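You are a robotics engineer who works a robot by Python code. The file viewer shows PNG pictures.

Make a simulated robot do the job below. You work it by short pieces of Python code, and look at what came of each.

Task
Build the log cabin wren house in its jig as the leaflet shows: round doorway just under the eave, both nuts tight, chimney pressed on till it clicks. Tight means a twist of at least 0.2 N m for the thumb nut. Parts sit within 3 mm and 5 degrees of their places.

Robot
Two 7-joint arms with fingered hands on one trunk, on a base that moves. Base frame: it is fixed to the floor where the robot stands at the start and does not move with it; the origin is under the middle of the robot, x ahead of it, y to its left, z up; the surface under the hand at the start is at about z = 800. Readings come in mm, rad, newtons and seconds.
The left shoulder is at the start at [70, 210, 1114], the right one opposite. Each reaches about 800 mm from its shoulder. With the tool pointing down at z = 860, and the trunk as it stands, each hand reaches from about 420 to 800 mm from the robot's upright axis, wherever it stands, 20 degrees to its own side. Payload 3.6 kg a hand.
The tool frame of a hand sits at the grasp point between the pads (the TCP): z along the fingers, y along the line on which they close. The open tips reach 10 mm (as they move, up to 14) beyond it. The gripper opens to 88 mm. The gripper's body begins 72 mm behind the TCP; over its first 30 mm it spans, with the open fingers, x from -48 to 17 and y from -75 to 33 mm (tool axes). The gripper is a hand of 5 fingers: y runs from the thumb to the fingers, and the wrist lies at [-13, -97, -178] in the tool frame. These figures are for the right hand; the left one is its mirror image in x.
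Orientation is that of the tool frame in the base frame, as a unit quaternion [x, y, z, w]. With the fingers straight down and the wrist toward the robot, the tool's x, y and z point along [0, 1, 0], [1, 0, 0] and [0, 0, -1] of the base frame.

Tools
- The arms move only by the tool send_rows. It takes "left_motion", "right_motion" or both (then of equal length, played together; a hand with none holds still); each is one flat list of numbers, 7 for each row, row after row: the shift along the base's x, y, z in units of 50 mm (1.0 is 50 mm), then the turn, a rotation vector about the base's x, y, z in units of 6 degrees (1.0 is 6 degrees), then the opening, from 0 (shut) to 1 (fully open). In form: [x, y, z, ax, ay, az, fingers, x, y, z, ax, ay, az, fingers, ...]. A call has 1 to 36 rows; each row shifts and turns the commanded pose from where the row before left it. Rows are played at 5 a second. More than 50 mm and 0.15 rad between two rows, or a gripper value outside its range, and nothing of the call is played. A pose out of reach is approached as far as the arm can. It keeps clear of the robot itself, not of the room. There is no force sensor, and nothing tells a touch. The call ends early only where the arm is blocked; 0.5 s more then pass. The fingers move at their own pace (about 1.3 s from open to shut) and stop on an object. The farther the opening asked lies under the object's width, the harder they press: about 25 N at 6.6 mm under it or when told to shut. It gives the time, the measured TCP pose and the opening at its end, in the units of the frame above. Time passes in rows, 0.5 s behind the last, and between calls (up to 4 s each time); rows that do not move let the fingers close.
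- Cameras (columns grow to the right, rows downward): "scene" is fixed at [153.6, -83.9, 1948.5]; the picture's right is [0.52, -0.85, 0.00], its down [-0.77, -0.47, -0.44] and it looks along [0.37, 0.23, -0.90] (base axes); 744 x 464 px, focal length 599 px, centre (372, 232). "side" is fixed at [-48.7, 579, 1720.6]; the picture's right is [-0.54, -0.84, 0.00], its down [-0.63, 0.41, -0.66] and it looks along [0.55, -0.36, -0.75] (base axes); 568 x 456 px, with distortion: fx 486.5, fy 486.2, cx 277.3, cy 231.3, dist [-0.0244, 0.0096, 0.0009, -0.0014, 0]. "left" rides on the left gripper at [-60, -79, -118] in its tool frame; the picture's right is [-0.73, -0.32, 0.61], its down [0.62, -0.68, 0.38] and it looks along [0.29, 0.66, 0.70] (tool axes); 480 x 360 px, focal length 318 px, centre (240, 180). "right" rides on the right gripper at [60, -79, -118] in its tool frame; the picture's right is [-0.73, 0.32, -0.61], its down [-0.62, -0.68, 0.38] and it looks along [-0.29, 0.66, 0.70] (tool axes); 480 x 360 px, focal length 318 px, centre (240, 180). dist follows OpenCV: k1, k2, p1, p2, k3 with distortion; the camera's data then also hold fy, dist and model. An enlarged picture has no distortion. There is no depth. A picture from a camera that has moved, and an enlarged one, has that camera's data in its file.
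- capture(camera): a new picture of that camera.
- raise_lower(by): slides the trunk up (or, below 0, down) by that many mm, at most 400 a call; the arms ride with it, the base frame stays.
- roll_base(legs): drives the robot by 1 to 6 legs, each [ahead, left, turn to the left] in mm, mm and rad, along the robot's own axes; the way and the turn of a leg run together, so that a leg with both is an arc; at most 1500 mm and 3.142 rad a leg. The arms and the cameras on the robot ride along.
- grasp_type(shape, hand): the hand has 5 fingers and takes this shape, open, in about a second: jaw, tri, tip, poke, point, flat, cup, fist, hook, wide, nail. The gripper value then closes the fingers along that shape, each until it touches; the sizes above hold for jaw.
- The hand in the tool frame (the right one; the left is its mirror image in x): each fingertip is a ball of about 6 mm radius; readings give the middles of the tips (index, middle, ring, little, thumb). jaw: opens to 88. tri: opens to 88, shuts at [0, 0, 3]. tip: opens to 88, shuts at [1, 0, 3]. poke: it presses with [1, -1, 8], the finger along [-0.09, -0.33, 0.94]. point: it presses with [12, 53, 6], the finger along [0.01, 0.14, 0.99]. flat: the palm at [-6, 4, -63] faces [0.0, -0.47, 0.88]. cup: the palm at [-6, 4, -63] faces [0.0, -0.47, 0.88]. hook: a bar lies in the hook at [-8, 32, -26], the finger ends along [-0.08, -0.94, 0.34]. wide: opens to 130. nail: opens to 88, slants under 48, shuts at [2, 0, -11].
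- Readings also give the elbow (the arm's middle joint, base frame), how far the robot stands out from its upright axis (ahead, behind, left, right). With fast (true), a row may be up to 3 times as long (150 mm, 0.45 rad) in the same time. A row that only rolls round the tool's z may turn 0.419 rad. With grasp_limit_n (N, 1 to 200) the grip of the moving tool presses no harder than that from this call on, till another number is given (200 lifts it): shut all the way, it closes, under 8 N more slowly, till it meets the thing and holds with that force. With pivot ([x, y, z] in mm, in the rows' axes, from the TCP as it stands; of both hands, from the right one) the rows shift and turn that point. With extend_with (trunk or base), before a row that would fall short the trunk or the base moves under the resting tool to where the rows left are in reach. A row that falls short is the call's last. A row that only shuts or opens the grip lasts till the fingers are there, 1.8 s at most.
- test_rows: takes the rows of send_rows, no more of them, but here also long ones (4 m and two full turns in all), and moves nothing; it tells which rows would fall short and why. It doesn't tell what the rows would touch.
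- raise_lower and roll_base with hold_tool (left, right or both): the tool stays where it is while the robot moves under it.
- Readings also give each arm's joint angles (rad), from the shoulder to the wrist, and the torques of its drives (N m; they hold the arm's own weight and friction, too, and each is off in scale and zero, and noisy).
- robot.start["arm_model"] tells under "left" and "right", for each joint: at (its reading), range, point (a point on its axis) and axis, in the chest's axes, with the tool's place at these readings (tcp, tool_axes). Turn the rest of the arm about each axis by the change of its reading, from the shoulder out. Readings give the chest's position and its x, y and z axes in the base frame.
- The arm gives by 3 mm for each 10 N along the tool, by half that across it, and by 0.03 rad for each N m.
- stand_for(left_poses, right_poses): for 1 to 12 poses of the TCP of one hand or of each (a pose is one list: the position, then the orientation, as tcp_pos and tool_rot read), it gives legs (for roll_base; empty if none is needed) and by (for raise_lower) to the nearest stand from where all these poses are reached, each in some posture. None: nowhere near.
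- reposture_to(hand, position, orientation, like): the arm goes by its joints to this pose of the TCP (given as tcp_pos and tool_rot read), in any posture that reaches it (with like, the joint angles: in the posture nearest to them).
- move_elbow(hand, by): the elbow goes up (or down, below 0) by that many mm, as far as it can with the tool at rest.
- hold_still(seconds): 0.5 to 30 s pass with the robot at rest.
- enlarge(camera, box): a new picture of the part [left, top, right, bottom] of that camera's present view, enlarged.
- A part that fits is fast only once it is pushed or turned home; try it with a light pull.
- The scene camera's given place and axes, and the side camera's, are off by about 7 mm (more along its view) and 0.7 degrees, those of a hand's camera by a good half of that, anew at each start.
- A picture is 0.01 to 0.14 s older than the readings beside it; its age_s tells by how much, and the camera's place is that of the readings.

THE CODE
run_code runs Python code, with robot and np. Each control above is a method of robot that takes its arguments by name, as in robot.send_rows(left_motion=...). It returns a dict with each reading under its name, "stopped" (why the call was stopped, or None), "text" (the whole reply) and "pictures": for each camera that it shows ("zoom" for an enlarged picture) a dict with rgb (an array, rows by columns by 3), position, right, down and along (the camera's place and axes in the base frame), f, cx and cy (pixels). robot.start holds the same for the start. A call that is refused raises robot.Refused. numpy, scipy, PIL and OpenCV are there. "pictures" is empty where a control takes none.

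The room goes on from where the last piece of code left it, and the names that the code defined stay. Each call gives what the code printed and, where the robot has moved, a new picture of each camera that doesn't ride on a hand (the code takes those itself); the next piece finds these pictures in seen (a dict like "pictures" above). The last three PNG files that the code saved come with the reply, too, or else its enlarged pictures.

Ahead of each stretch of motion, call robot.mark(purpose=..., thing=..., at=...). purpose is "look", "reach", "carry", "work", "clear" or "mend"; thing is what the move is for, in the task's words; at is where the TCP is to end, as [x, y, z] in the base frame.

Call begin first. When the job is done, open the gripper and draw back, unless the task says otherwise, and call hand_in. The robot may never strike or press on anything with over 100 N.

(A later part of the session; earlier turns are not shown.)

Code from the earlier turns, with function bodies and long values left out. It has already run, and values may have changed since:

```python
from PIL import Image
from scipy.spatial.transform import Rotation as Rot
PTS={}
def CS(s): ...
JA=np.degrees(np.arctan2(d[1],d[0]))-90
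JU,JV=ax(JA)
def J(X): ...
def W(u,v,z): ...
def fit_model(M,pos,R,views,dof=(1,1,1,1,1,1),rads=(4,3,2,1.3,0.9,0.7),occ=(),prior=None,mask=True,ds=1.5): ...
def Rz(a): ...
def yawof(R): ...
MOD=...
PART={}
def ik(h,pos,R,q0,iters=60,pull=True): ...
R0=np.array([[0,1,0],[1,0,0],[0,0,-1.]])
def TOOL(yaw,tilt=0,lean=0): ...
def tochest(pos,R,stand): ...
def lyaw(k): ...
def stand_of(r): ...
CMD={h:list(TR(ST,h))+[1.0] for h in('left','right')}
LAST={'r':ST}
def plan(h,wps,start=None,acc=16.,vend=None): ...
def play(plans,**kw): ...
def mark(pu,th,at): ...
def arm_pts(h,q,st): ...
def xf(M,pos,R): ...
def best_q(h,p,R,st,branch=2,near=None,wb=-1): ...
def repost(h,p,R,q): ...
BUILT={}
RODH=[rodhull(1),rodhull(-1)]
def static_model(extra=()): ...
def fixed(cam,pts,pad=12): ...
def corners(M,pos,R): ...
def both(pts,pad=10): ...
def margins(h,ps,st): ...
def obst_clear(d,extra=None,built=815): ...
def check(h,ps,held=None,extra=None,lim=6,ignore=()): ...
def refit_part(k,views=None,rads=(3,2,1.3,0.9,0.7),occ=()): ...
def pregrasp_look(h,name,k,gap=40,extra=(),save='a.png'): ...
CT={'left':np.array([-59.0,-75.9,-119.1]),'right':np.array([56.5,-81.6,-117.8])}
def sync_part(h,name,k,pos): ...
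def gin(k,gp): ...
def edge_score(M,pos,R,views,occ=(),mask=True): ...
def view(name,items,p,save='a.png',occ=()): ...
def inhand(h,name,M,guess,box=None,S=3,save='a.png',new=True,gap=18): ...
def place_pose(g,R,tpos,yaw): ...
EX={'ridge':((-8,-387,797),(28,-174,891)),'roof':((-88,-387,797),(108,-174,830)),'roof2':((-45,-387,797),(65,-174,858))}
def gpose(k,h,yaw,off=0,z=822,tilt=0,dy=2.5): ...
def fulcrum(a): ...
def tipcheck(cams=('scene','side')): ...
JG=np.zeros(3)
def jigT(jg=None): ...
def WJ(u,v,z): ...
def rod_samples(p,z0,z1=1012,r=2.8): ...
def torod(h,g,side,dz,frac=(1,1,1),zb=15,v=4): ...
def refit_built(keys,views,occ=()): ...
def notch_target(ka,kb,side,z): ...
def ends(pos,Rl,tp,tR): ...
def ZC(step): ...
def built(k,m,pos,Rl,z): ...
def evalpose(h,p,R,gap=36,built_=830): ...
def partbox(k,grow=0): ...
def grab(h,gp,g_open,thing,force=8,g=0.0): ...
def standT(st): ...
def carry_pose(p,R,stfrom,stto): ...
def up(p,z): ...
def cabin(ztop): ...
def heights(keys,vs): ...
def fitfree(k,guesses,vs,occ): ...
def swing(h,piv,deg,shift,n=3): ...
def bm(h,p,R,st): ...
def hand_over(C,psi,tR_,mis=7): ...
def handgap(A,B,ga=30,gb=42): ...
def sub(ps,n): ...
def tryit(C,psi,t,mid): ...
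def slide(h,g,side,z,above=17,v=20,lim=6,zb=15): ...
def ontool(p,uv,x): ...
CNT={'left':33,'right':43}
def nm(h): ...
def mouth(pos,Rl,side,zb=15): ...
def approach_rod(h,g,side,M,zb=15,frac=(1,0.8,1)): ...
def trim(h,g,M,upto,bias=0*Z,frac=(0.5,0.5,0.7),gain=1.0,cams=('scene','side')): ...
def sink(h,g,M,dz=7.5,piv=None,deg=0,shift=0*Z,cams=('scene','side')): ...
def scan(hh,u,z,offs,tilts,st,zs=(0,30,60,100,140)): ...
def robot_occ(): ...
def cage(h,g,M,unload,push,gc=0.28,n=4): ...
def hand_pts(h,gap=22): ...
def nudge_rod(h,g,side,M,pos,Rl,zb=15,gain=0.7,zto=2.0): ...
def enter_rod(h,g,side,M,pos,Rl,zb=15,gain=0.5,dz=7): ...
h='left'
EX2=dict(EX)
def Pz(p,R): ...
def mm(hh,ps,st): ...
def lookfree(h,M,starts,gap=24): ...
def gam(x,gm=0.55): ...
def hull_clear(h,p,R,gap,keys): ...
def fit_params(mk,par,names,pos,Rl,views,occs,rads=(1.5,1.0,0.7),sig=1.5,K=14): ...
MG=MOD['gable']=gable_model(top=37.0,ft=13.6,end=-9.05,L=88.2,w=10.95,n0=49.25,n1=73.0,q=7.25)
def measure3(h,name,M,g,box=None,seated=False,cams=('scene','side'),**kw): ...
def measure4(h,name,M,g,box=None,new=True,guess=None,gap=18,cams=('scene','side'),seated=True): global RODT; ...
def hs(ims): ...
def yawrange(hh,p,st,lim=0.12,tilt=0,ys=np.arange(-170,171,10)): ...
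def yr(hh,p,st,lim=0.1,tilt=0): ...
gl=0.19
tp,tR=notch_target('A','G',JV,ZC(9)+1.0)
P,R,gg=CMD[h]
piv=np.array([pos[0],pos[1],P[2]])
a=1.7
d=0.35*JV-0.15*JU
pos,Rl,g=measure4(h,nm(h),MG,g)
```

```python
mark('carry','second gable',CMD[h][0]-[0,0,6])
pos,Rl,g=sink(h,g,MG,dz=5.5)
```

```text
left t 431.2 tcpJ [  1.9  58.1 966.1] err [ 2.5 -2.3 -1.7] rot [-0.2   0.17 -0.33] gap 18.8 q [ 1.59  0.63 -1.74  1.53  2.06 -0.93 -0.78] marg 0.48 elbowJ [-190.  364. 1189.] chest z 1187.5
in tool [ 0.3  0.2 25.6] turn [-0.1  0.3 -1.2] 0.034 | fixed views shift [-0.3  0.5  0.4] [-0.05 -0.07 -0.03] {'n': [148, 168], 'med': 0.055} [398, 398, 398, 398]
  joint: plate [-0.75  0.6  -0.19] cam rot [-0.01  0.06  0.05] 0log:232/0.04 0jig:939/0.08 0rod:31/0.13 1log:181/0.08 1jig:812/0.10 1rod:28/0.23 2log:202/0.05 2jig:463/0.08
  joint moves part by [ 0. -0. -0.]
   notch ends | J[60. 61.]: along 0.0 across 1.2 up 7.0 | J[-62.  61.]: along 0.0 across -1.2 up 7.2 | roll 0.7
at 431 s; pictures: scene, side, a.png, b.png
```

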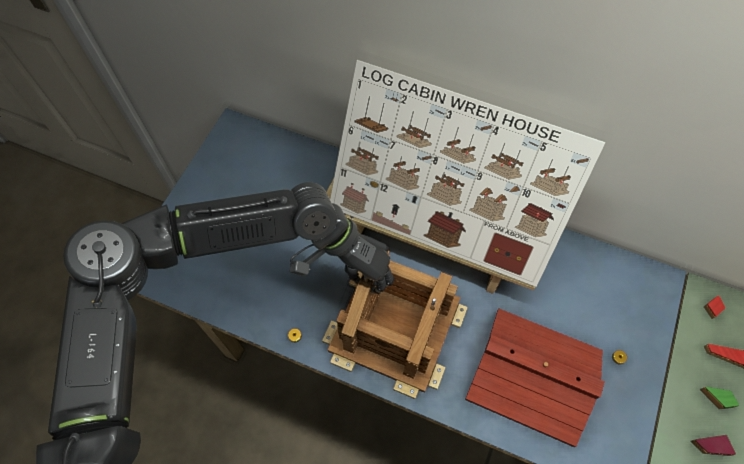

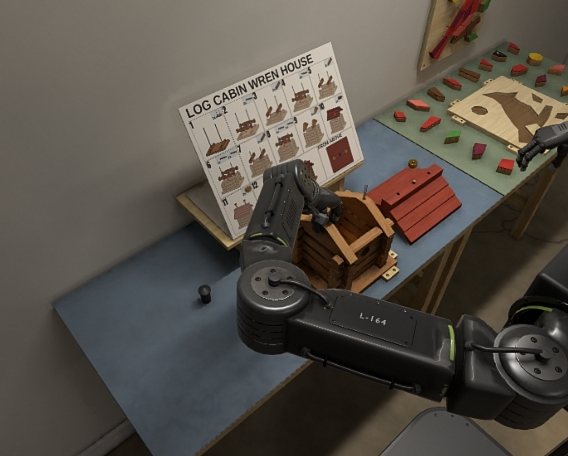

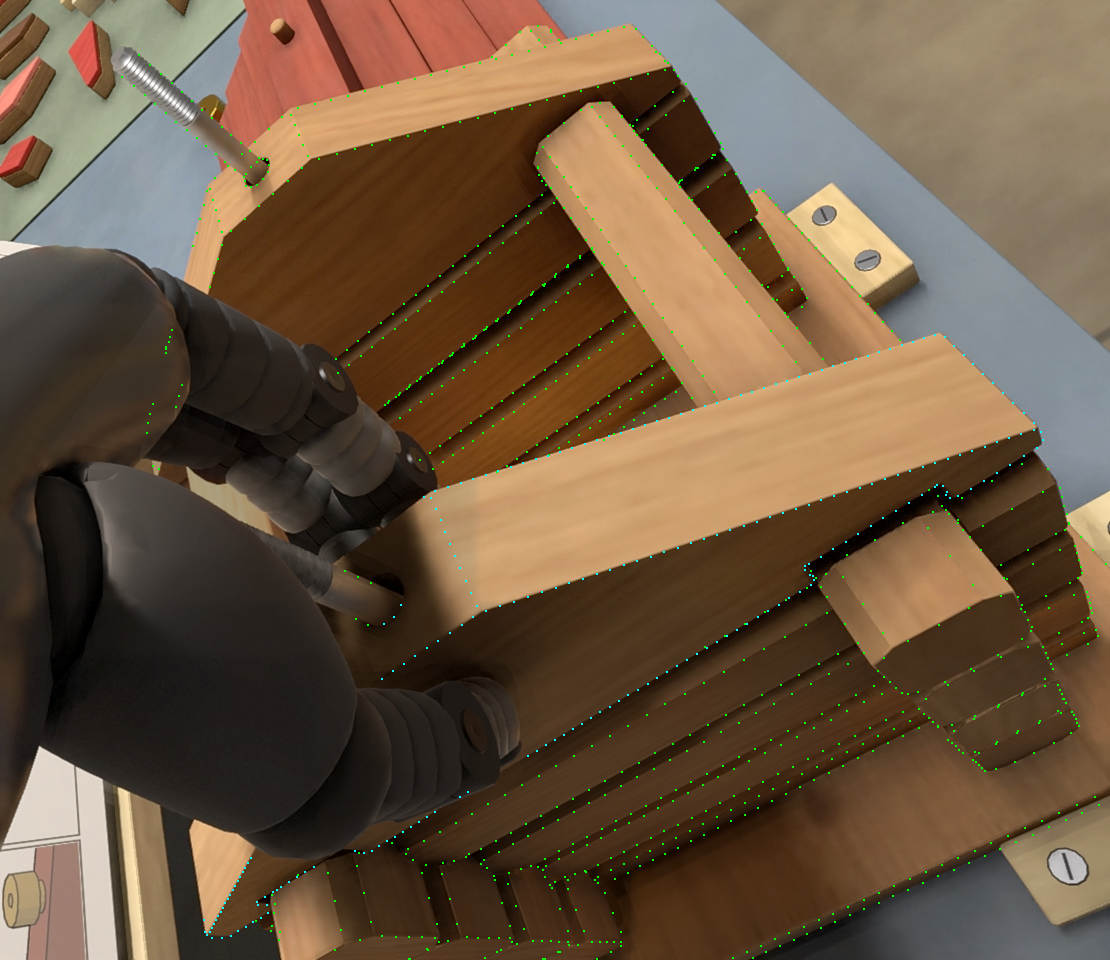

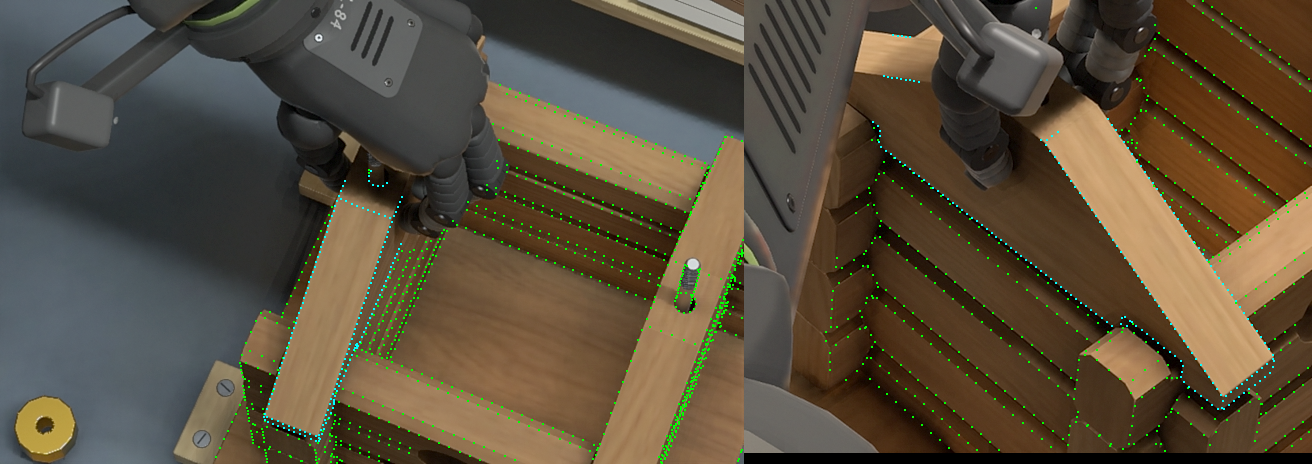

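```python
mark('mend','second gable',CMD[h][0])
P,R,_=CMD[h];gl=0.23;piv=np.array([pos[0],pos[1],P[2]])
ps=[(P,R,gl)]+[(piv+Rz(-0.5*i)@(P-piv)-[0,0,0.2*i],Rz(-0.5*i)@R,gl) for i in range(1,8)]
play({h:ps});print(LAST['r']['left_fingertips'])
vs=[fixed(cam,corners(MG,tp,tR),8) for cam in ('scene','side')];Rj,tj=jigT();oc=RODH+xf(static_model(),tj,Rj)['H']+robot_occ()
def bestfit(M,starts,vs,oc):
    res=[]
    for a,B in starts:
        a,B,info=fit_model(M,a,B,vs,rads=(3,2,1.3,0.9,0.7),occ=oc);res.append((edge_score(M,a,B,vs,oc,True),a,B,info))
    b=max(res,key=lambda x:x[0]);print([round(x[0]) for x in res],b[3]);return b[1],b[2]
a,B=bestfit(MG,[(tp+[0,0,dz],Rz(dy)@tR) for dz,dy in ((0,0),(3,0),(7,0),(7,1.2),(7,-1.5))],vs,oc);ends(a,B,tp,tR)
Image.fromarray(hs([view('',[(MG,a,B)],q,None,oc) for q in vs])).save('b.png')
```

```text
left t 433.5 tcpJ [  0.8  57.6 964.2] err [ 1.5 -3.  -2.5] rot [-0.02 -0.06 -0.05] gap 21.3 q [ 1.58  0.62 -1.72  1.51  2.07 -0.97 -0.86] marg 0.44 elbowJ [-189.  360. 1185.] chest z 1187.5
[[-7.5, 14.1, 2.8], [7.0, 14.4, 1.7], [20.4, -6.4, -49.1], [29.8, -6.4, -54.2], [-0.1, -15.5, 1.8]]
[274, 401, 402, 401, 401] {'n': [239, 297], 'med': 0.058}
   notch ends | J[60. 61.]: along -0.1 across 0.5 up 6.7 | J[-62.  61.]: along -0.0 across -0.7 up 6.0 | roll -0.0
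at 433 s; pictures: scene, side, b.png
```

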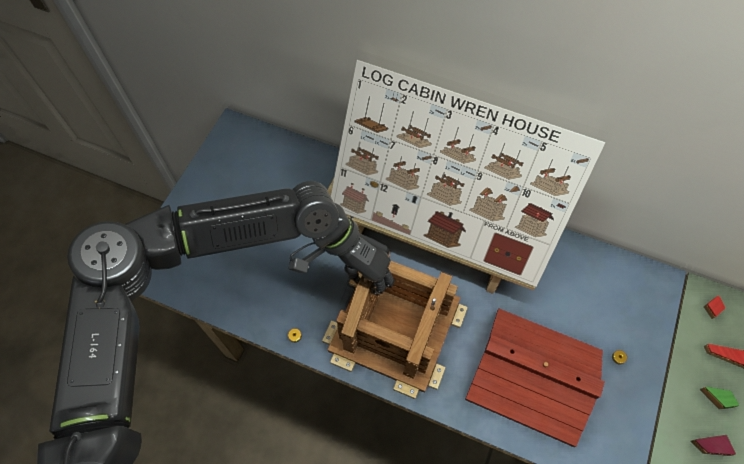

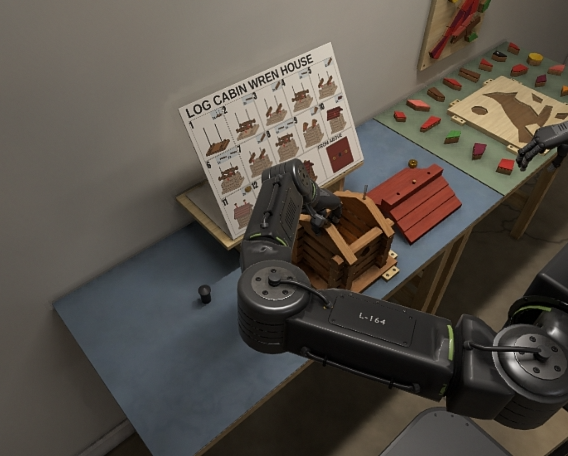

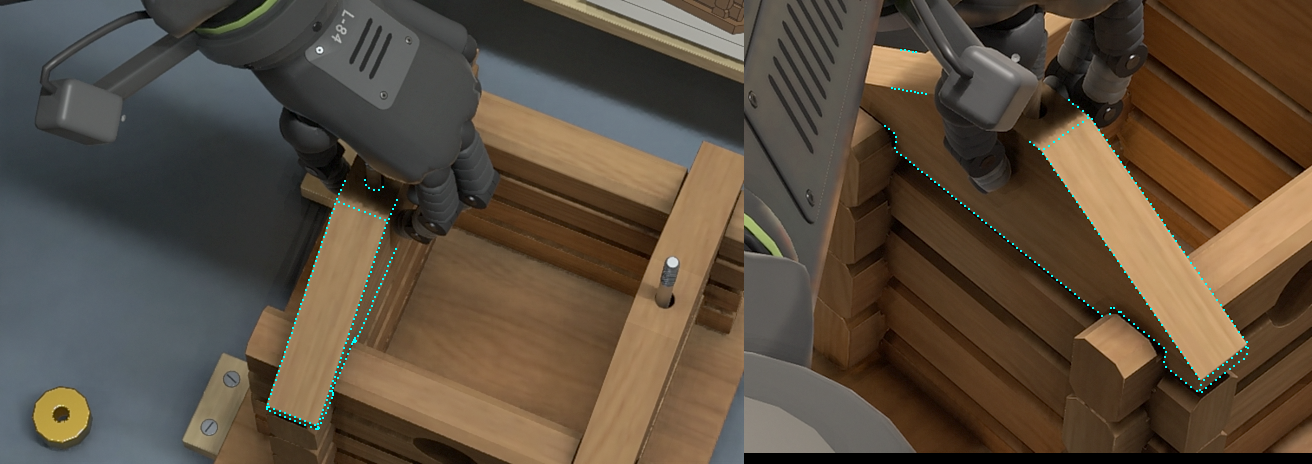

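```python
P,R,gl=CMD[h];mark('carry','second gable',P-[0,0,4])
play({h:[(P-[0,0,2],R,gl),(P-[0,0,4],R,gl),(P-[0,0,4],R,0.46)]})
vs=[fixed(cam,corners(MG,tp,tR),8) for cam in ('scene','side')];oc=RODH+xf(static_model(),tj,Rj)['H']+robot_occ()
a,B=bestfit(MG,[(tp+[0,0,dz],Rz(dy)@tR) for dz,dy in ((0,0),(3,0),(7,0),(7,1.2),(7,-1.5))],vs,oc);ends(a,B,tp,tR)
Image.fromarray(hs([view('',[(MG,a,B)],q,None,oc) for q in vs])).save('b.png')
```

```text
left t 435.4 tcpJ [  1.5  57.9 960. ] err [ 2.2 -2.7 -2.7] rot [-0.02 -0.06 -0.05] gap 40.6 q [ 1.57  0.62 -1.72  1.51  2.07 -0.96 -0.86] marg 0.45 elbowJ [-189.  360. 1185.] chest z 1187.5
[349, 350, 253, 247, 248] {'n': [232, 270], 'med': 0.056}
   notch ends | J[60. 61.]: along -0.2 across 0.6 up 0.3 | J[-62.  61.]: along -0.2 across 0.4 up 0.2 | roll 0.3
at 435 s; pictures: scene, side, b.png
```

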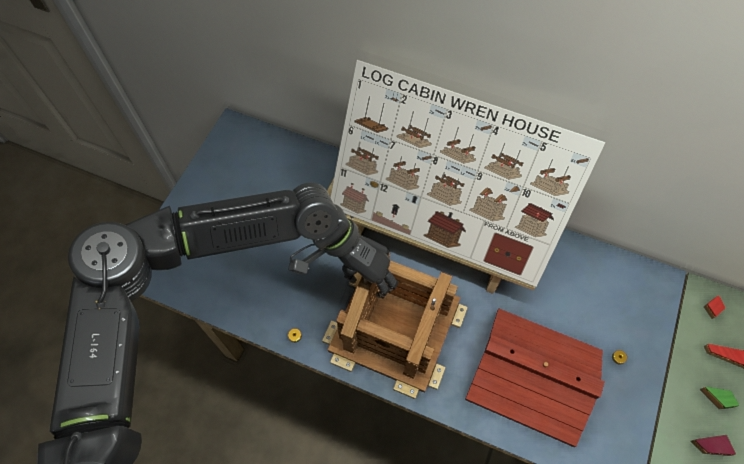

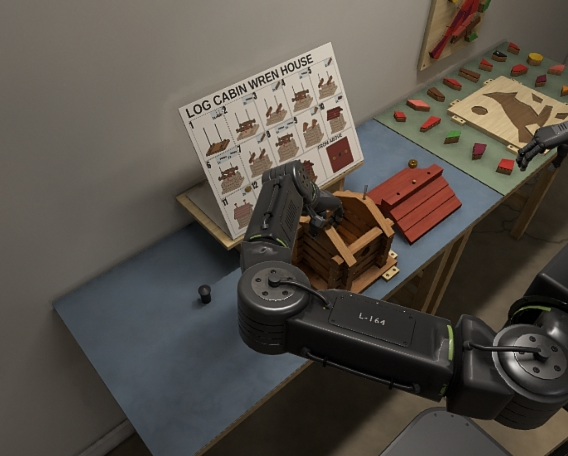

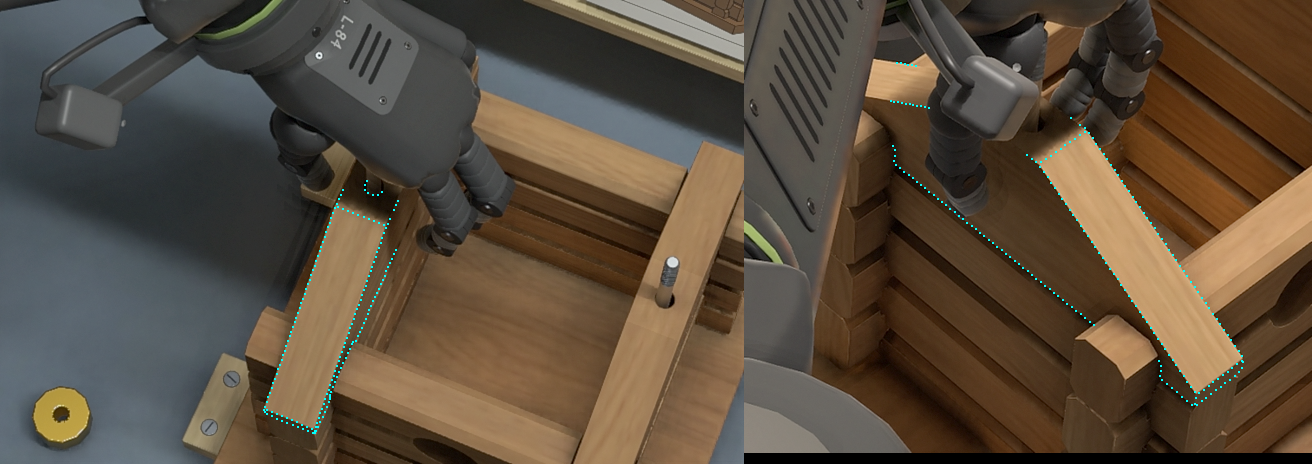

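```python
built('G2','gable',a,B,935.6)
MR_=MOD['roof']; print([ (v.min(0).round(1),v.max(0).round(1)) for v in MR_['V']])
a_,B_,vs=refit_part('roof',occ=robot_occ(),views=both(corners(MR_,PART['roof']['pos'],PART['roof']['R']),6))
Image.fromarray(hs([view('',[(MR_,a_,B_)],q,None,robot_occ()) for q in vs])).save('b.png')
P,R,gg=CMD['right'];print(J(P),yawof(R@R0.T)-JA,gg,np.degrees(Rot.from_matrix(R@TOOL(yawof(R@R0.T)-JA).T).as_rotvec()).round(1),CT)
```

```text
[(array([-105. ,  -15. ,  -31.7]), array([105.,  15.,   0.])), (array([-105. ,   15. ,  -48.1]), array([105. ,  41.8, -21.7])), (array([-105. ,   41.8,  -64.7]), array([105. ,  68.9, -38.5])), (array([-105. ,   68.9,  -81.3]), array([105.,  96., -55.])), (array([-105. ,  -41.8,  -48.1]), array([105. , -15. , -21.7])), (array([-105. ,  -68.9,  -64.7]), array([105. , -41.8, -38.5])), (array([-105. ,  -96. ,  -81.3]), array([105. , -68.9, -55. ]))]
roof moved by [-0. -0.  0.] 0.0 {'n': [2185, 2140], 'med': 0.117}
[-205.452 -424.891  994.3  ] 47.14316524410387 0.62 [ 4.3 -2.8  0. ] {'left': array([ -59. ,  -75.9, -119.1]), 'right': array([  56.5,  -81.6, -117.8])}
at 435 s; pictures: b.png
```

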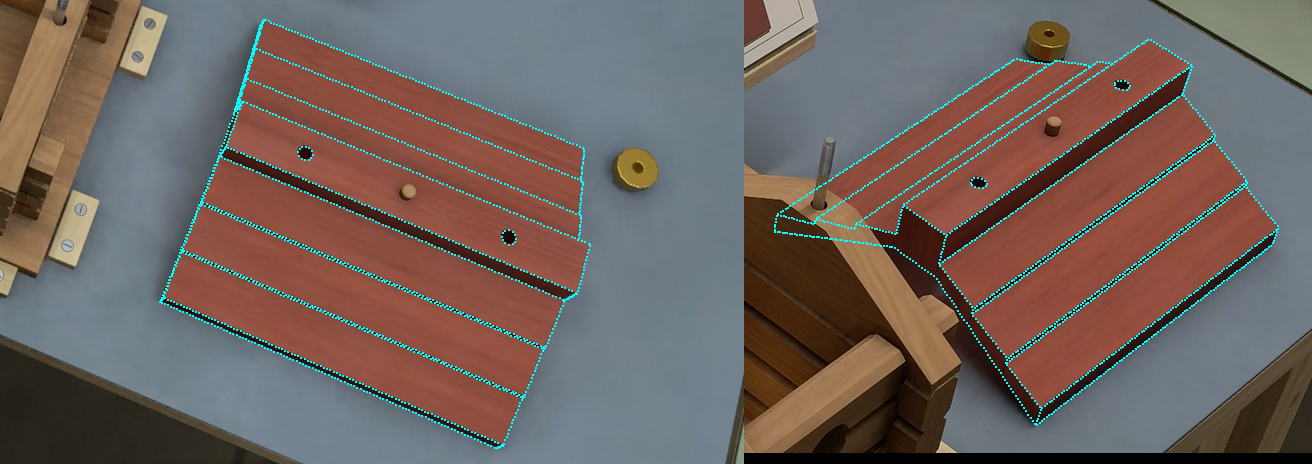

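```python
st=stand_of(LAST['r'])
gpr=gpose('roof','right',lyaw('roof')-90,off=0,z=871,tilt=0,dy=1.0);prer=gpr[0]+[0,0,40]
psR=plan('right',[dict(p=W(-60,-330,985),R=TOOL(12,0),b=70),dict(p=prer+[0,0,35],R=gpr[1],b=30),dict(p=prer,v=22)])
check('right',psR+plan('right',[dict(p=gpr[0])],start=list(psR[-1])),extra=EX);print(margins('right',psR[::2],st))
P,R,_=CMD['left'];N1=np.array(PTS['hn1']);print(J(N1))
EX3=dict(EX2);EX3['cabin']=((-88,-88,797),(88,88,972))
for yw in (-30,-60,-90):
    Rn=TOOL(yw,0);pren=up(N1,848)
    psL=plan('left',[dict(p=up(P,1040),b=22,v=30),dict(p=W(-50,165,1020),b=60),dict(p=pren+[0,0,50],R=Rn,b=30),dict(p=pren,v=22)])
    print(yw);check('left',psL+plan('left',[dict(p=up(N1,809))],start=list(psL[-1])),extra=EX3);print(margins('left',psL[::2],st))
```

```text
15 rows; every row is in reach ; near {'ridge': (7, 'thumb'), 'roof': (34, 'fing'), 'roof2': (6, 'fing')} margin 0.04
0.15/72/j6 0.25/72/j6 0.33/80/j4 0.43/95/j4 0.49/102/j6 0.52/102/j6
[-97.932 172.774 812.012]
-30
21 rows; every row is in reach ; near {'rodL': (13, 'ring'), 'cabin': (0, 'thumb')} margin 0.24
0.54/110/j5 0.49/110/j6 0.47/110/j6 0.52/102/j6 0.50/95/j4 0.36/80/j4 0.26/72/j4 0.27/72/j4 0.32/72/j4
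-60
17 rows; every row is in reach ; near {'rodL': (13, 'ring'), 'cabin': (0, 'thumb')} margin 0.35
0.54/110/j5 0.48/110/j6 0.47/110/j6 0.55/102/j6 0.44/88/j4 0.43/80/j4 0.48/80/j4
-90
16 rows; every row is in reach ; near {'rodL': (13, 'ring'), 'cabin': (0, 'thumb')} margin 0.35
0.54/110/j5 0.48/110/j6 0.47/110/j6 0.49/102/j6 0.61/102/j6 0.66/102/j6
at 435 s; pictures: scene, side
```

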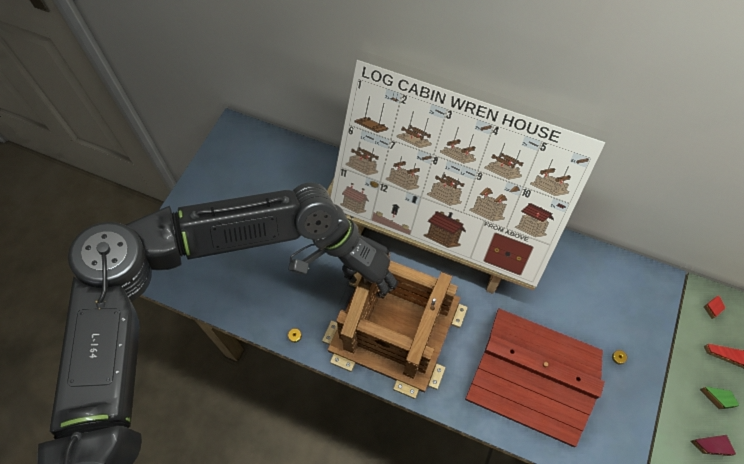

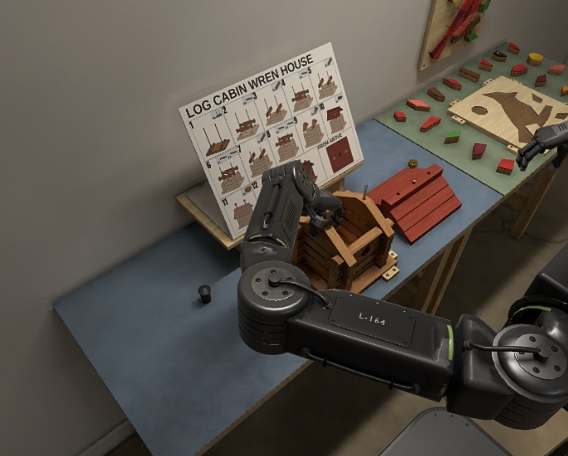

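```python
Rn=TOOL(-45,0);pren=up(N1,848)
psL=plan('left',[dict(p=up(P,1042),b=20,v=30),dict(p=W(-50,170,1022),b=60),dict(p=pren+[0,0,50],R=Rn,g=0.5,b=30),dict(p=pren,v=22)])
okL=check('left',psL,extra=EX3,ignore=('cabin',))
print(min(obst_clear({k:p_+X@R_.T for k,X in hand_pts('left',43).items()},EX3)['cabin'][0] for p_,R_,_ in psL[4:]))
if okL:
    mark('reach','roof',prer);play({'left':psL,'right':psR})
    nr=nm('right');posR,RR=pregrasp_look('right',nr,'roof',gap=53)
    heights(['G2','G1'],cabin(975))
```

```text
15 rows; every row is in reach ; near {'rodL': (13, 'ring'), 'cabin': (0, 'thumb')} margin 0.32
43
left t 439.6 tcpJ [-94.5 170.  845.8] err [ 3.4 -2.8 -2.2] rot [-0.11 -0.04  0.11] gap 44.0 q [ 1.41  1.11 -1.97  2.12  0.84 -0.56  0.56] marg 0.39 elbowJ [-296.  470. 1149.] chest z 1187.0
right t 439.6 tcpJ [  10.2 -278.9  910.8] err [-0.8  1.3 -0.2] rot [ 0.03  0.32 -0.05] gap 55.6 q [-1.06  2.25  0.55  1.94  0.83 -0.64  1.5 ] marg 0.10 elbowJ [-267. -445. 1265.] chest z 1187.0
roof seen off map by [-0.3 -0.2  0.3] yaw -0.08 {'n': [752], 'med': 0.115} cam in tool [  58.9  -81.4 -116.8]
   G2 free fit [ -0.9  60.6 935.4] turn [ 0.07  0.04 -0.11] {'n': [474, 429], 'med': 0.085}
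   G1 free fit [  0.2 -62.  935.5] turn [0.29 0.06 0.23] {'n': [487, 438], 'med': 0.123}
at 440 s; pictures: scene, side, a.png
```

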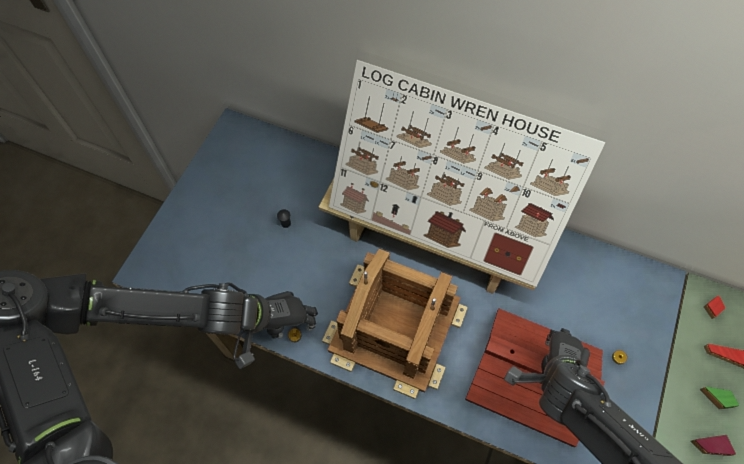

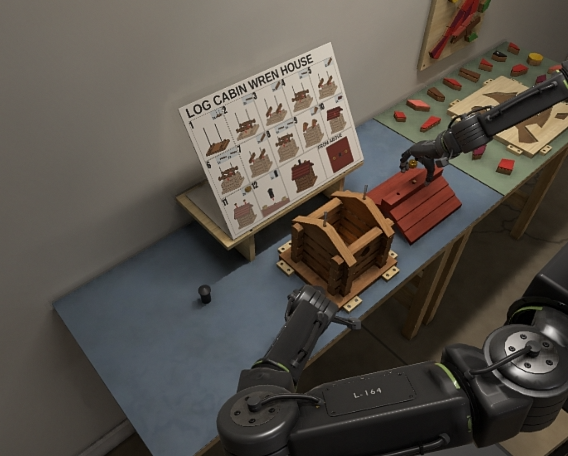

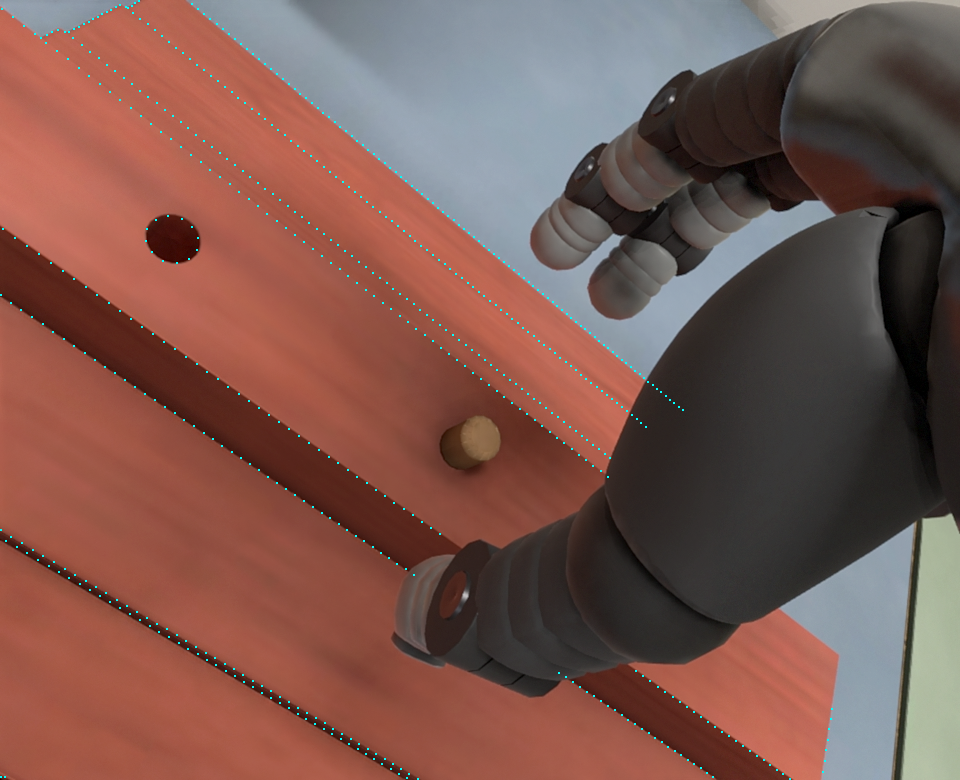

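```python
vs=cabin(1015);heights(list(BUILT),vs)
Image.fromarray(gam(hs([q['rgb'] for q in vs]),0.75)).save('b.png')
h='right';sync_part(h,nr,'roof',posR)
g0=gin('roof',gpr);print(g0[0])
Rj,tj=jigT();ph,Rh=place_pose(g0,TOOL(0,0),WJ(0,0,1013.7+31.7+20),90+JG[2])
ps0=plan(h,[dict(p=gpr[0]+[0,0,22],b=8,v=14),dict(p=gpr[0],v=14)],acc=10)
psC=plan(h,[dict(p=gpr[0]+[0,0,60],b=40,v=20),dict(p=W(5,-235,1060),b=60,v=30),dict(p=ph+[0,0,12]-30*JV,R=Rh,b=25,v=30),dict(p=ph,v=14)],start=[gpr[0],gpr[1],0.0],acc=9)
psD=plan(h,[dict(p=ph-[0,0,61],v=15)],start=list(psC[-1]))
check(h,ps0+psC+psD);print(margins(h,(psC+psD)[::2],st))
```

```text
H free fit [ 61.2  -0.2 829.9] turn [0.48 0.75 0.26] {'n': [194, 103], 'med': 0.145}
   J free fit [-61.2  -0.4 829.9] turn [ 0.09  0.21 -0.13] {'n': [247, 171], 'med': 0.129}
   N free fit [  0.6 -61.8 844.8] turn [0.35 0.1  0.09] {'n': [185, 162], 'med': 0.161}
   I free fit [ -0.2  60.1 844.6] turn [-0.53  0.26  0.03] {'n': [186, 206], 'med': 0.188}
   K free fit [ 60.9  -0.2 860.4] turn [0.12 0.31 0.27] {'n': [215, 127], 'med': 0.123}
   M free fit [-61.5  -0.5 860.3] turn [-0.23  0.07 -0.02] {'n': [233, 197], 'med': 0.071}
   L free fit [ -0.4 -60.5 876.1] turn [-0.27 -0.56  0.46] {'n': [78, 187], 'med': 0.153}
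   F free fit [ -0.6  60.7 874.9] turn [1.1  0.22 0.14] {'n': [204, 225], 'med': 0.136}
   D free fit [ 60.3  -0.1 890. ] turn [ 0.67 -1.19  0.03] {'n': [241, 153], 'med': 0.121}
   B free fit [-61.7  -0.7 889.8] turn [ 0.22 -0.29 -0.14] {'n': [215, 181], 'med': 0.113}
   C free fit [ -0.5 -60.5 906.3] turn [-0.3  -0.8   0.72] {'n': [111, 225], 'med': 0.139}
   E free fit [ -0.5  60.7 904.9] turn [ 0.79  0.21 -0.05] {'n': [228, 222], 'med': 0.187}
   A free fit [ 60.9  -0.3 919.9] turn [ 0.15 -1.57  0.01] {'n': [557, 430], 'med': 0.183}
   G free fit [-61.5  -0.8 920.2] turn [-0.   -0.26  0.23] {'n': [594, 491], 'med': 0.164}
   G1 free fit [  0.2 -61.9 935.4] turn [0.37 0.05 0.26] {'n': [486, 439], 'med': 0.135}
   G2 free fit [ -0.9  60.7 935.3] turn [ 0.07  0.05 -0.12] {'n': [476, 434], 'med': 0.098}
tcp in map vs cmd [ 0.5  2.6 -1.3]
[-0.    -1.    -8.168]
29 rows; right hand would fall short: row 19, 20, 21, 22, 23, 24, 26, 28 (row 19: joint 1, 2 at its end (1 is at the shoulder); short by 7.0 mm and 0.0 rad; another posture of the arm reaches the last pose; with extend_with the robot looks for a place from which the rows are in reach) ; near {'rodR': (26, 'ring')} margin -176.89
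0.56/102/j6 0.52/102/j6 0.47/102/j6 0.38/102/j6 0.39/110/j6 0.37/118/j3 0.36/125/j3 0.35/125/j6 0.39/132/j3 0.41/132/j3 0.38/132/j3 0.35/132/j3
at 440 s; pictures: scene, side, b.png
```

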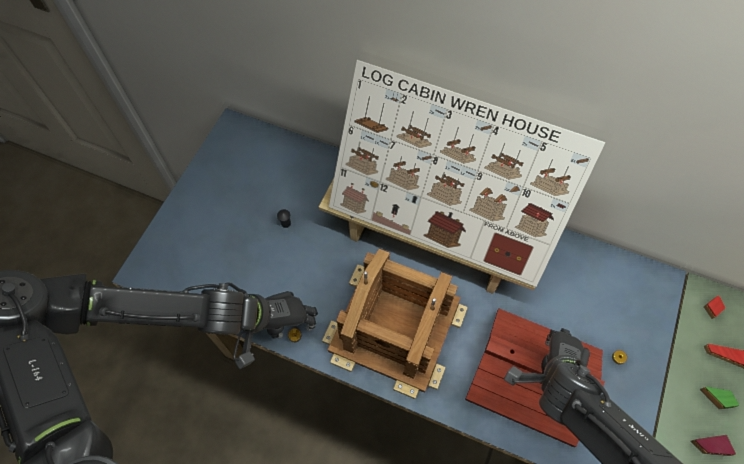

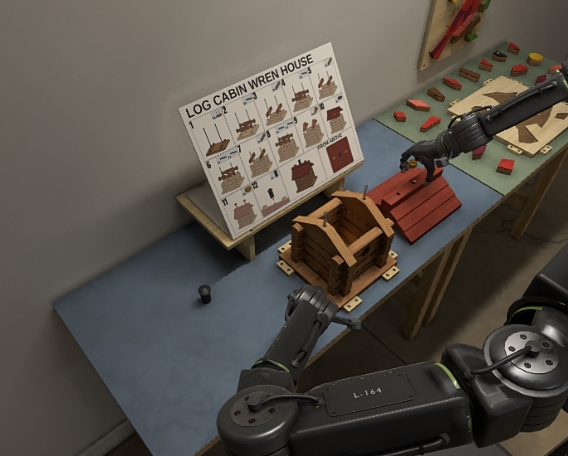

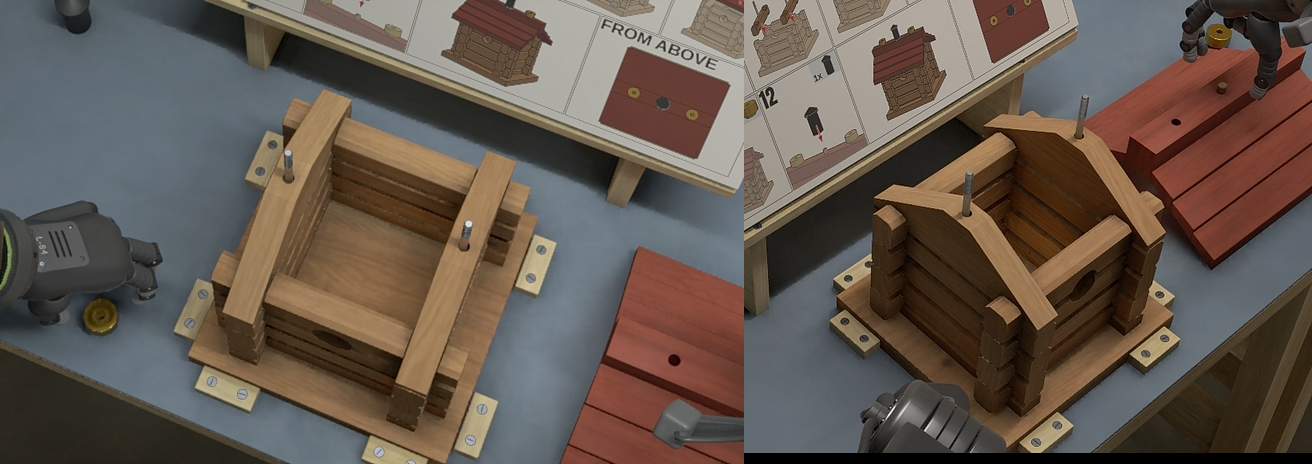

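```python
qn=np.array(LAST['r']['right_joint angles']);EXR=dict(EX);EXR['cabin']=((-95,-95,797),(95,95,1016))
def jpath(h,q0,q1,st,gap=55,extra=None,n=25):
    res={};pts=[]
    for f in np.linspace(0,1,n):
        q=q0+(q1-q0)*f;d,pf,Rf=arm_pts(h,q,st);d.update({k:pf+v@Rf.T for k,v in hand_pts(h,gap).items()});pts.append(J(pf))
        for k,v in obst_clear(d,extra).items():
            if k not in res or v<res[k]: res[k]=v
    pts=np.array(pts);return {k:v for k,v in res.items() if v[0]<70},pts
for u0,v0,z0,u1,v1,z1 in [(10,-280,980,10,-280,960),(-60,-300,980,10,-280,950),(-100,-330,1000,10,-280,960),(-150,-350,1000,0,-280,960),(-150,-350,1000,-150,-350,1000)]:
    q0,err,m=ik(h,*tochest(W(u0,v0,z0),gpr[1],st),qn,iters=30)
    for near in (None,q0):
        q1=best_q(h,W(u1,v1,z1),gpr[1],st,near=near)
        c,pts=jpath(h,q0,q1,st,extra=EXR);print((u0,v0,z0,u1,v1,z1),q0.round(2),q1.round(2),c,'\n    range',pts.min(0).round(0),pts.max(0).round(0))
```

```text
(10, -280, 980, 10, -280, 960) [-0.84  2.26  0.5   1.98  1.09 -0.66  1.32] [ 1.86  1.09 -2.09  1.97  0.99 -0.92  1.14] {'ridge': (18, 'fing'), 'roof2': (50, 'fing')} 
    range [ -70. -492.  921.] [  10. -280. 1017.]
(10, -280, 980, 10, -280, 960) [-0.84  2.26  0.5   1.98  1.09 -0.66  1.32] [ 1.22  1.13 -1.31  1.97  0.91 -1.16  0.94] {'ridge': (40, 'fing')} 
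    range [ -60. -487.  939.] [  10. -280. 1018.]
(-60, -300, 980, 10, -280, 950) [-0.61  2.06  0.31  2.23  0.96 -0.75  1.34] [ 1.82  1.09 -2.08  1.96  0.96 -0.91  1.15] {'ridge': (17, 'fing'), 'roof2': (50, 'fing')} 
    range [ -78. -413.  921.] [  10. -276.  988.]
(-60, -300, 980, 10, -280, 950) [-0.61  2.06  0.31  2.23  0.96 -0.75  1.34] [ 1.18  1.13 -1.3   1.96  0.88 -1.14  0.94] {'ridge': (36, 'fing'), 'roof2': (69, 'fing')} 
    range [ -68. -421.  936.] [  10. -280.  991.]
(-100, -330, 1000, 10, -280, 960) [-0.14  1.85 -0.04  2.34  1.06 -0.86  1.09] [ 1.86  1.09 -2.09  1.97  0.99 -0.92  1.14] {'ridge': (38, 'fing')} 
    range [-100. -356.  940.] [  10. -268. 1000.]
(-100, -330, 1000, 10, -280, 960) [-0.14  1.85 -0.04  2.34  1.06 -0.86  1.09] [ 1.22  1.13 -1.31  1.97  0.91 -1.16  0.94] {'ridge': (53, 'fing')} 
    range [-100. -368.  952.] [  10. -280. 1000.]
(-150, -350, 1000, 0, -280, 960) [-0.74  1.27  0.81  2.46  1.06 -1.27  0.71] [ 1.88  1.12 -2.11  2.01  0.97 -0.92  1.16] {'ridge': (51, 'fing')} 
    range [-150. -350.  951.] [   0. -204. 1000.]
(-150, -350, 1000, 0, -280, 960) [-0.74  1.27  0.81  2.46  1.06 -1.27  0.71] [ 0.9   1.09 -0.92  2.01  0.85 -1.28  0.85] {'ridge': (56, 'fing')} 
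    range [-150. -350.  956.] [   0. -280. 1000.]
(-150, -350, 1000, -150, -350, 1000) [-0.74  1.27  0.81  2.46  1.06 -1.27  0.71] [-0.65  1.25  0.74  2.46  1.05 -1.31  0.69] {} 
    range [-150. -350. 1000.] [-150. -350. 1000.]
(-150, -350, 1000, -150, -350, 1000) [-0.74  1.27  0.81  2.46  1.06 -1.27  0.71] [-0.65  1.25  0.74  2.46  1.05 -1.31  0.69] {} 
    range [-150. -350. 1000.] [-150. -350. 1000.]
at 440 s; pictures: none, as the robot has not moved
```

```python
pa=W(-45,-295,980);pb=W(10,-280,952)
q0,err,m=ik(h,*tochest(pa,gpr[1],st),qn,iters=30);q1=best_q(h,pb,gpr[1],st,near=np.array([1.4,1.1,-1.55,1.96,0.9,-1.05,1.0]))
c,pts=jpath(h,q0,q1,st,extra=EXR);print(q1.round(2),c,pts.min(0),pts.max(0))
mark('reach','roof',pb)
play({h:plan(h,[dict(p=CMD[h][0]+[0,0,25],b=20,v=30),dict(p=pa)])})
r=repost(h,pb,gpr[1],q1);print(r['text'][:300])
ps0=plan(h,[dict(p=prer,v=22)]);ps1=plan(h,[dict(p=gpr[0],v=14)],start=list(ps0[-1]),acc=10)
check(h,ps0+ps1+psC+psD)
```

```text
[ 1.36  1.14 -1.5   1.96  0.91 -1.09  0.99] {'ridge': (33, 'fing'), 'roof2': (66, 'fing')} [ -67.906 -435.798  933.471] [  10.235 -279.952  996.061]
right t 441.1 tcpJ [ -44.9 -296.3  980.9] err [ 0.1 -1.3  0.9] rot [ 0.1   0.24 -0.05] gap 55.6 q [-0.67  2.05  0.39  2.19  1.   -0.77  1.3 ] marg 0.32 elbowJ [-340. -483. 1290.] chest z 1187.0
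right t 444.2 tcpJ [   8.8 -281.1  952. ] err [-1.2 -1.1  0. ] rot [0.01 0.16 0.2 ] gap 55.6 q [ 1.27  1.15 -1.4   1.98  0.9  -1.11  0.97] marg 0.30 elbowJ [-311. -483. 1149.] chest z 1187.1
time_s: 444.2
left_tcp_pos: [366.6, 219.1, 845.9]
left_tool_rot: [0.893, 0.45, 0.0, 0.001]
left_finger_gap: 44.0
left_shape: tri
left_fingertips: [[-6.6, 27.9, 2.7], [7.6, 28.1, 3.3], [21.5, -6.1, -47.2], [30.5, -7.1, -51.8], [-0.1, -28.1, 2.1]]
left_joint angles: [1.41, 1.115, -1.97, 2.126, 0.838, 
33 rows; every row is in reach ; near {'rodR': (26, 'ring')} margin 0.23
at 444 s; pictures: scene, side
```

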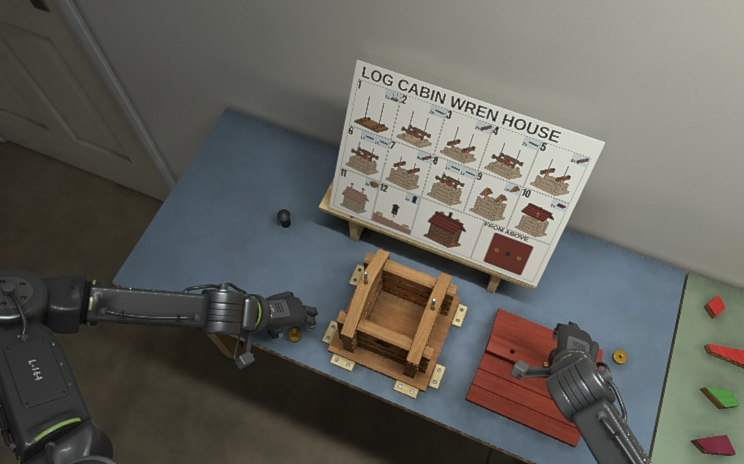

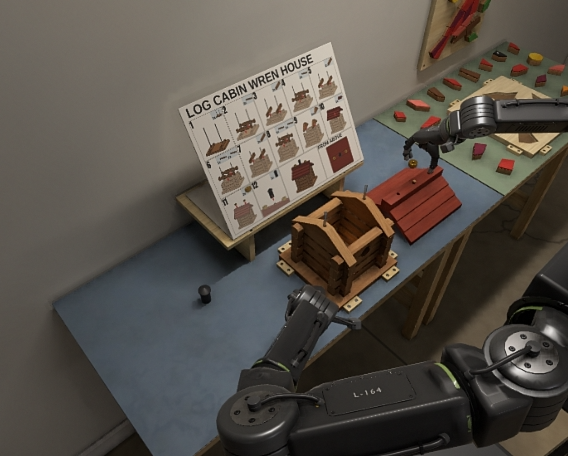

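```python
nr=nm('right');posR,RR=pregrasp_look('right',nr,'roof',gap=53);sync_part(h,nr,'roof',posR)
print(J(CMD[h][0]))
ps=plan(h,[dict(p=gpr[0]+[0,0,24],b=10,v=26),dict(p=gpr[0],v=12)],acc=10)
if check(h,ps):
    mark('reach','roof',gpr[0])
    r=play({h:ps+[(gpr[0],gpr[1],0.0)]},grasp_limit_n=14);print(r['right_fingertips'],r['right_joint torques'])
    g=inhand(h,nm(h),MR_,g0,box=[0,40,370,360],gap=28)
```

```text
roof seen off map by [-0. -0.  1.] yaw 0.17 {'n': [817], 'med': 0.099} cam in tool [  58.1  -81.1 -115.9]
tcp in map vs cmd [ 0.6  1.6 -2.9]
[  10.59  -278.377  949.103]
7 rows; every row is in reach ; near {} margin 0.32
right t 448.2 tcpJ [  10.1 -282.2  873.6] err [-0.9 -1.9  2.6] rot [0.  0.  0.2] gap 22.7 q [ 1.16  1.11 -1.49  1.89  0.73 -0.96  1.06] marg 0.46 elbowJ [-306. -478. 1122.] chest z 1186.6
[[6.5, 17.2, 3.1], [-6.8, 16.8, 2.5], [-19.9, -5.7, -52.0], [-30.4, -7.0, -56.7], [0.0, -19.4, 2.5]] [7.13, 3.9, 8.35, 1.71, -0.31, 0.23, -0.1]
in tool [ 0.1 -3.2 -8.1] turn vs guess (tool axes) [0.3 0.1 0.1] {'n': [656], 'med': 0.047, 'scores': [451, 444, 444, 444]}
at 448 s; pictures: scene, side, a.png
```

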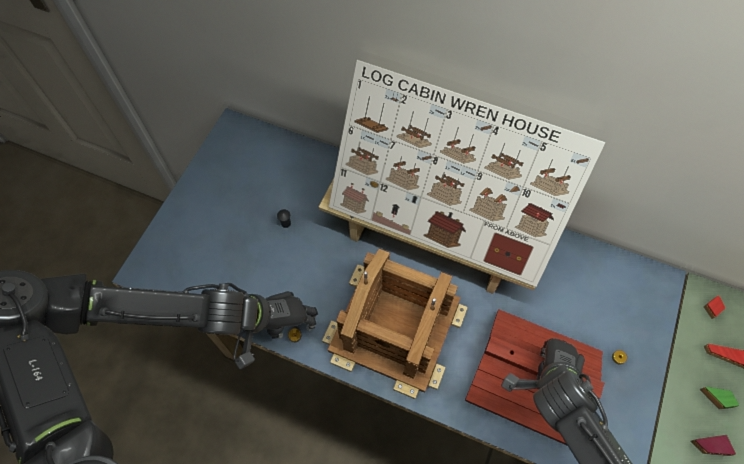

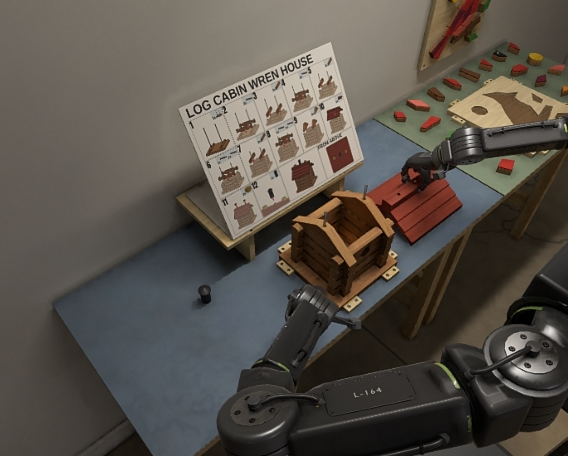

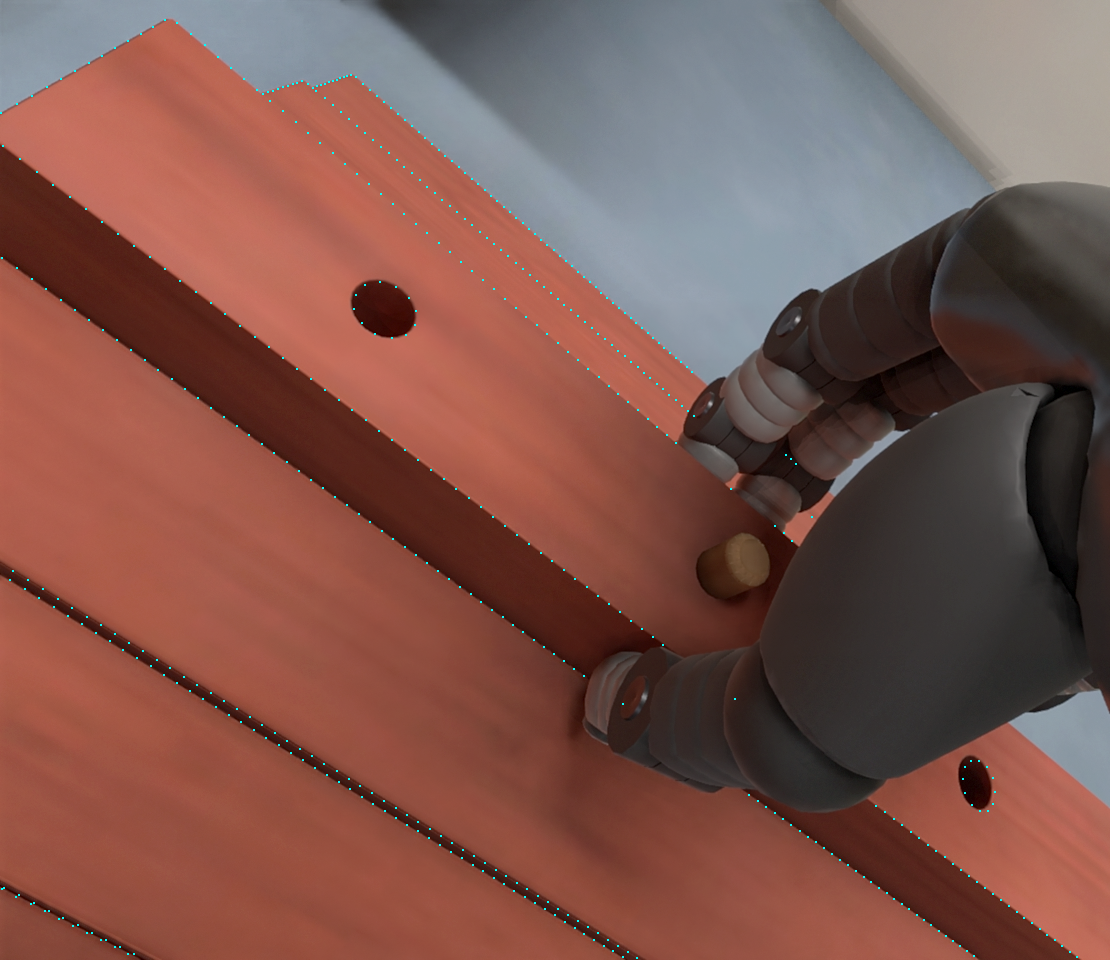

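```python
P,R,_=CMD[h];mark('carry','roof',ph)
r=play({h:plan(h,[dict(p=P+[0,0,25],v=9)],acc=5)});print(r['right_fingertips'],r['right_joint torques'])
g=inhand(h,nm(h),MR_,g,box=[0,40,370,360],gap=28)
```

```text
right t 449.6 tcpJ [  10.7 -281.9  897.7] err [-0.4 -1.7  1.7] rot [0.  0.  0.2] gap 22.7 q [ 1.19  1.13 -1.47  1.92  0.78 -1.    1.03] marg 0.41 elbowJ [-306. -479. 1130.] chest z 1186.6
[[7.6, 16.9, 4.0], [-6.8, 16.8, 2.5], [-21.1, -5.0, -55.4], [-30.8, -4.8, -60.8], [0.5, -21.4, 2.8]] [7.98, 2.88, 10.3, 1.5, -0.43, 0.36, -0.07]
in tool [ 0.2 -3.2 -7.8] turn vs guess (tool axes) [ 0.2 -0.6  0.1] {'n': [645], 'med': 0.045, 'scores': [447, 442, 442, 442]}
at 450 s; pictures: scene, side, a.png
```

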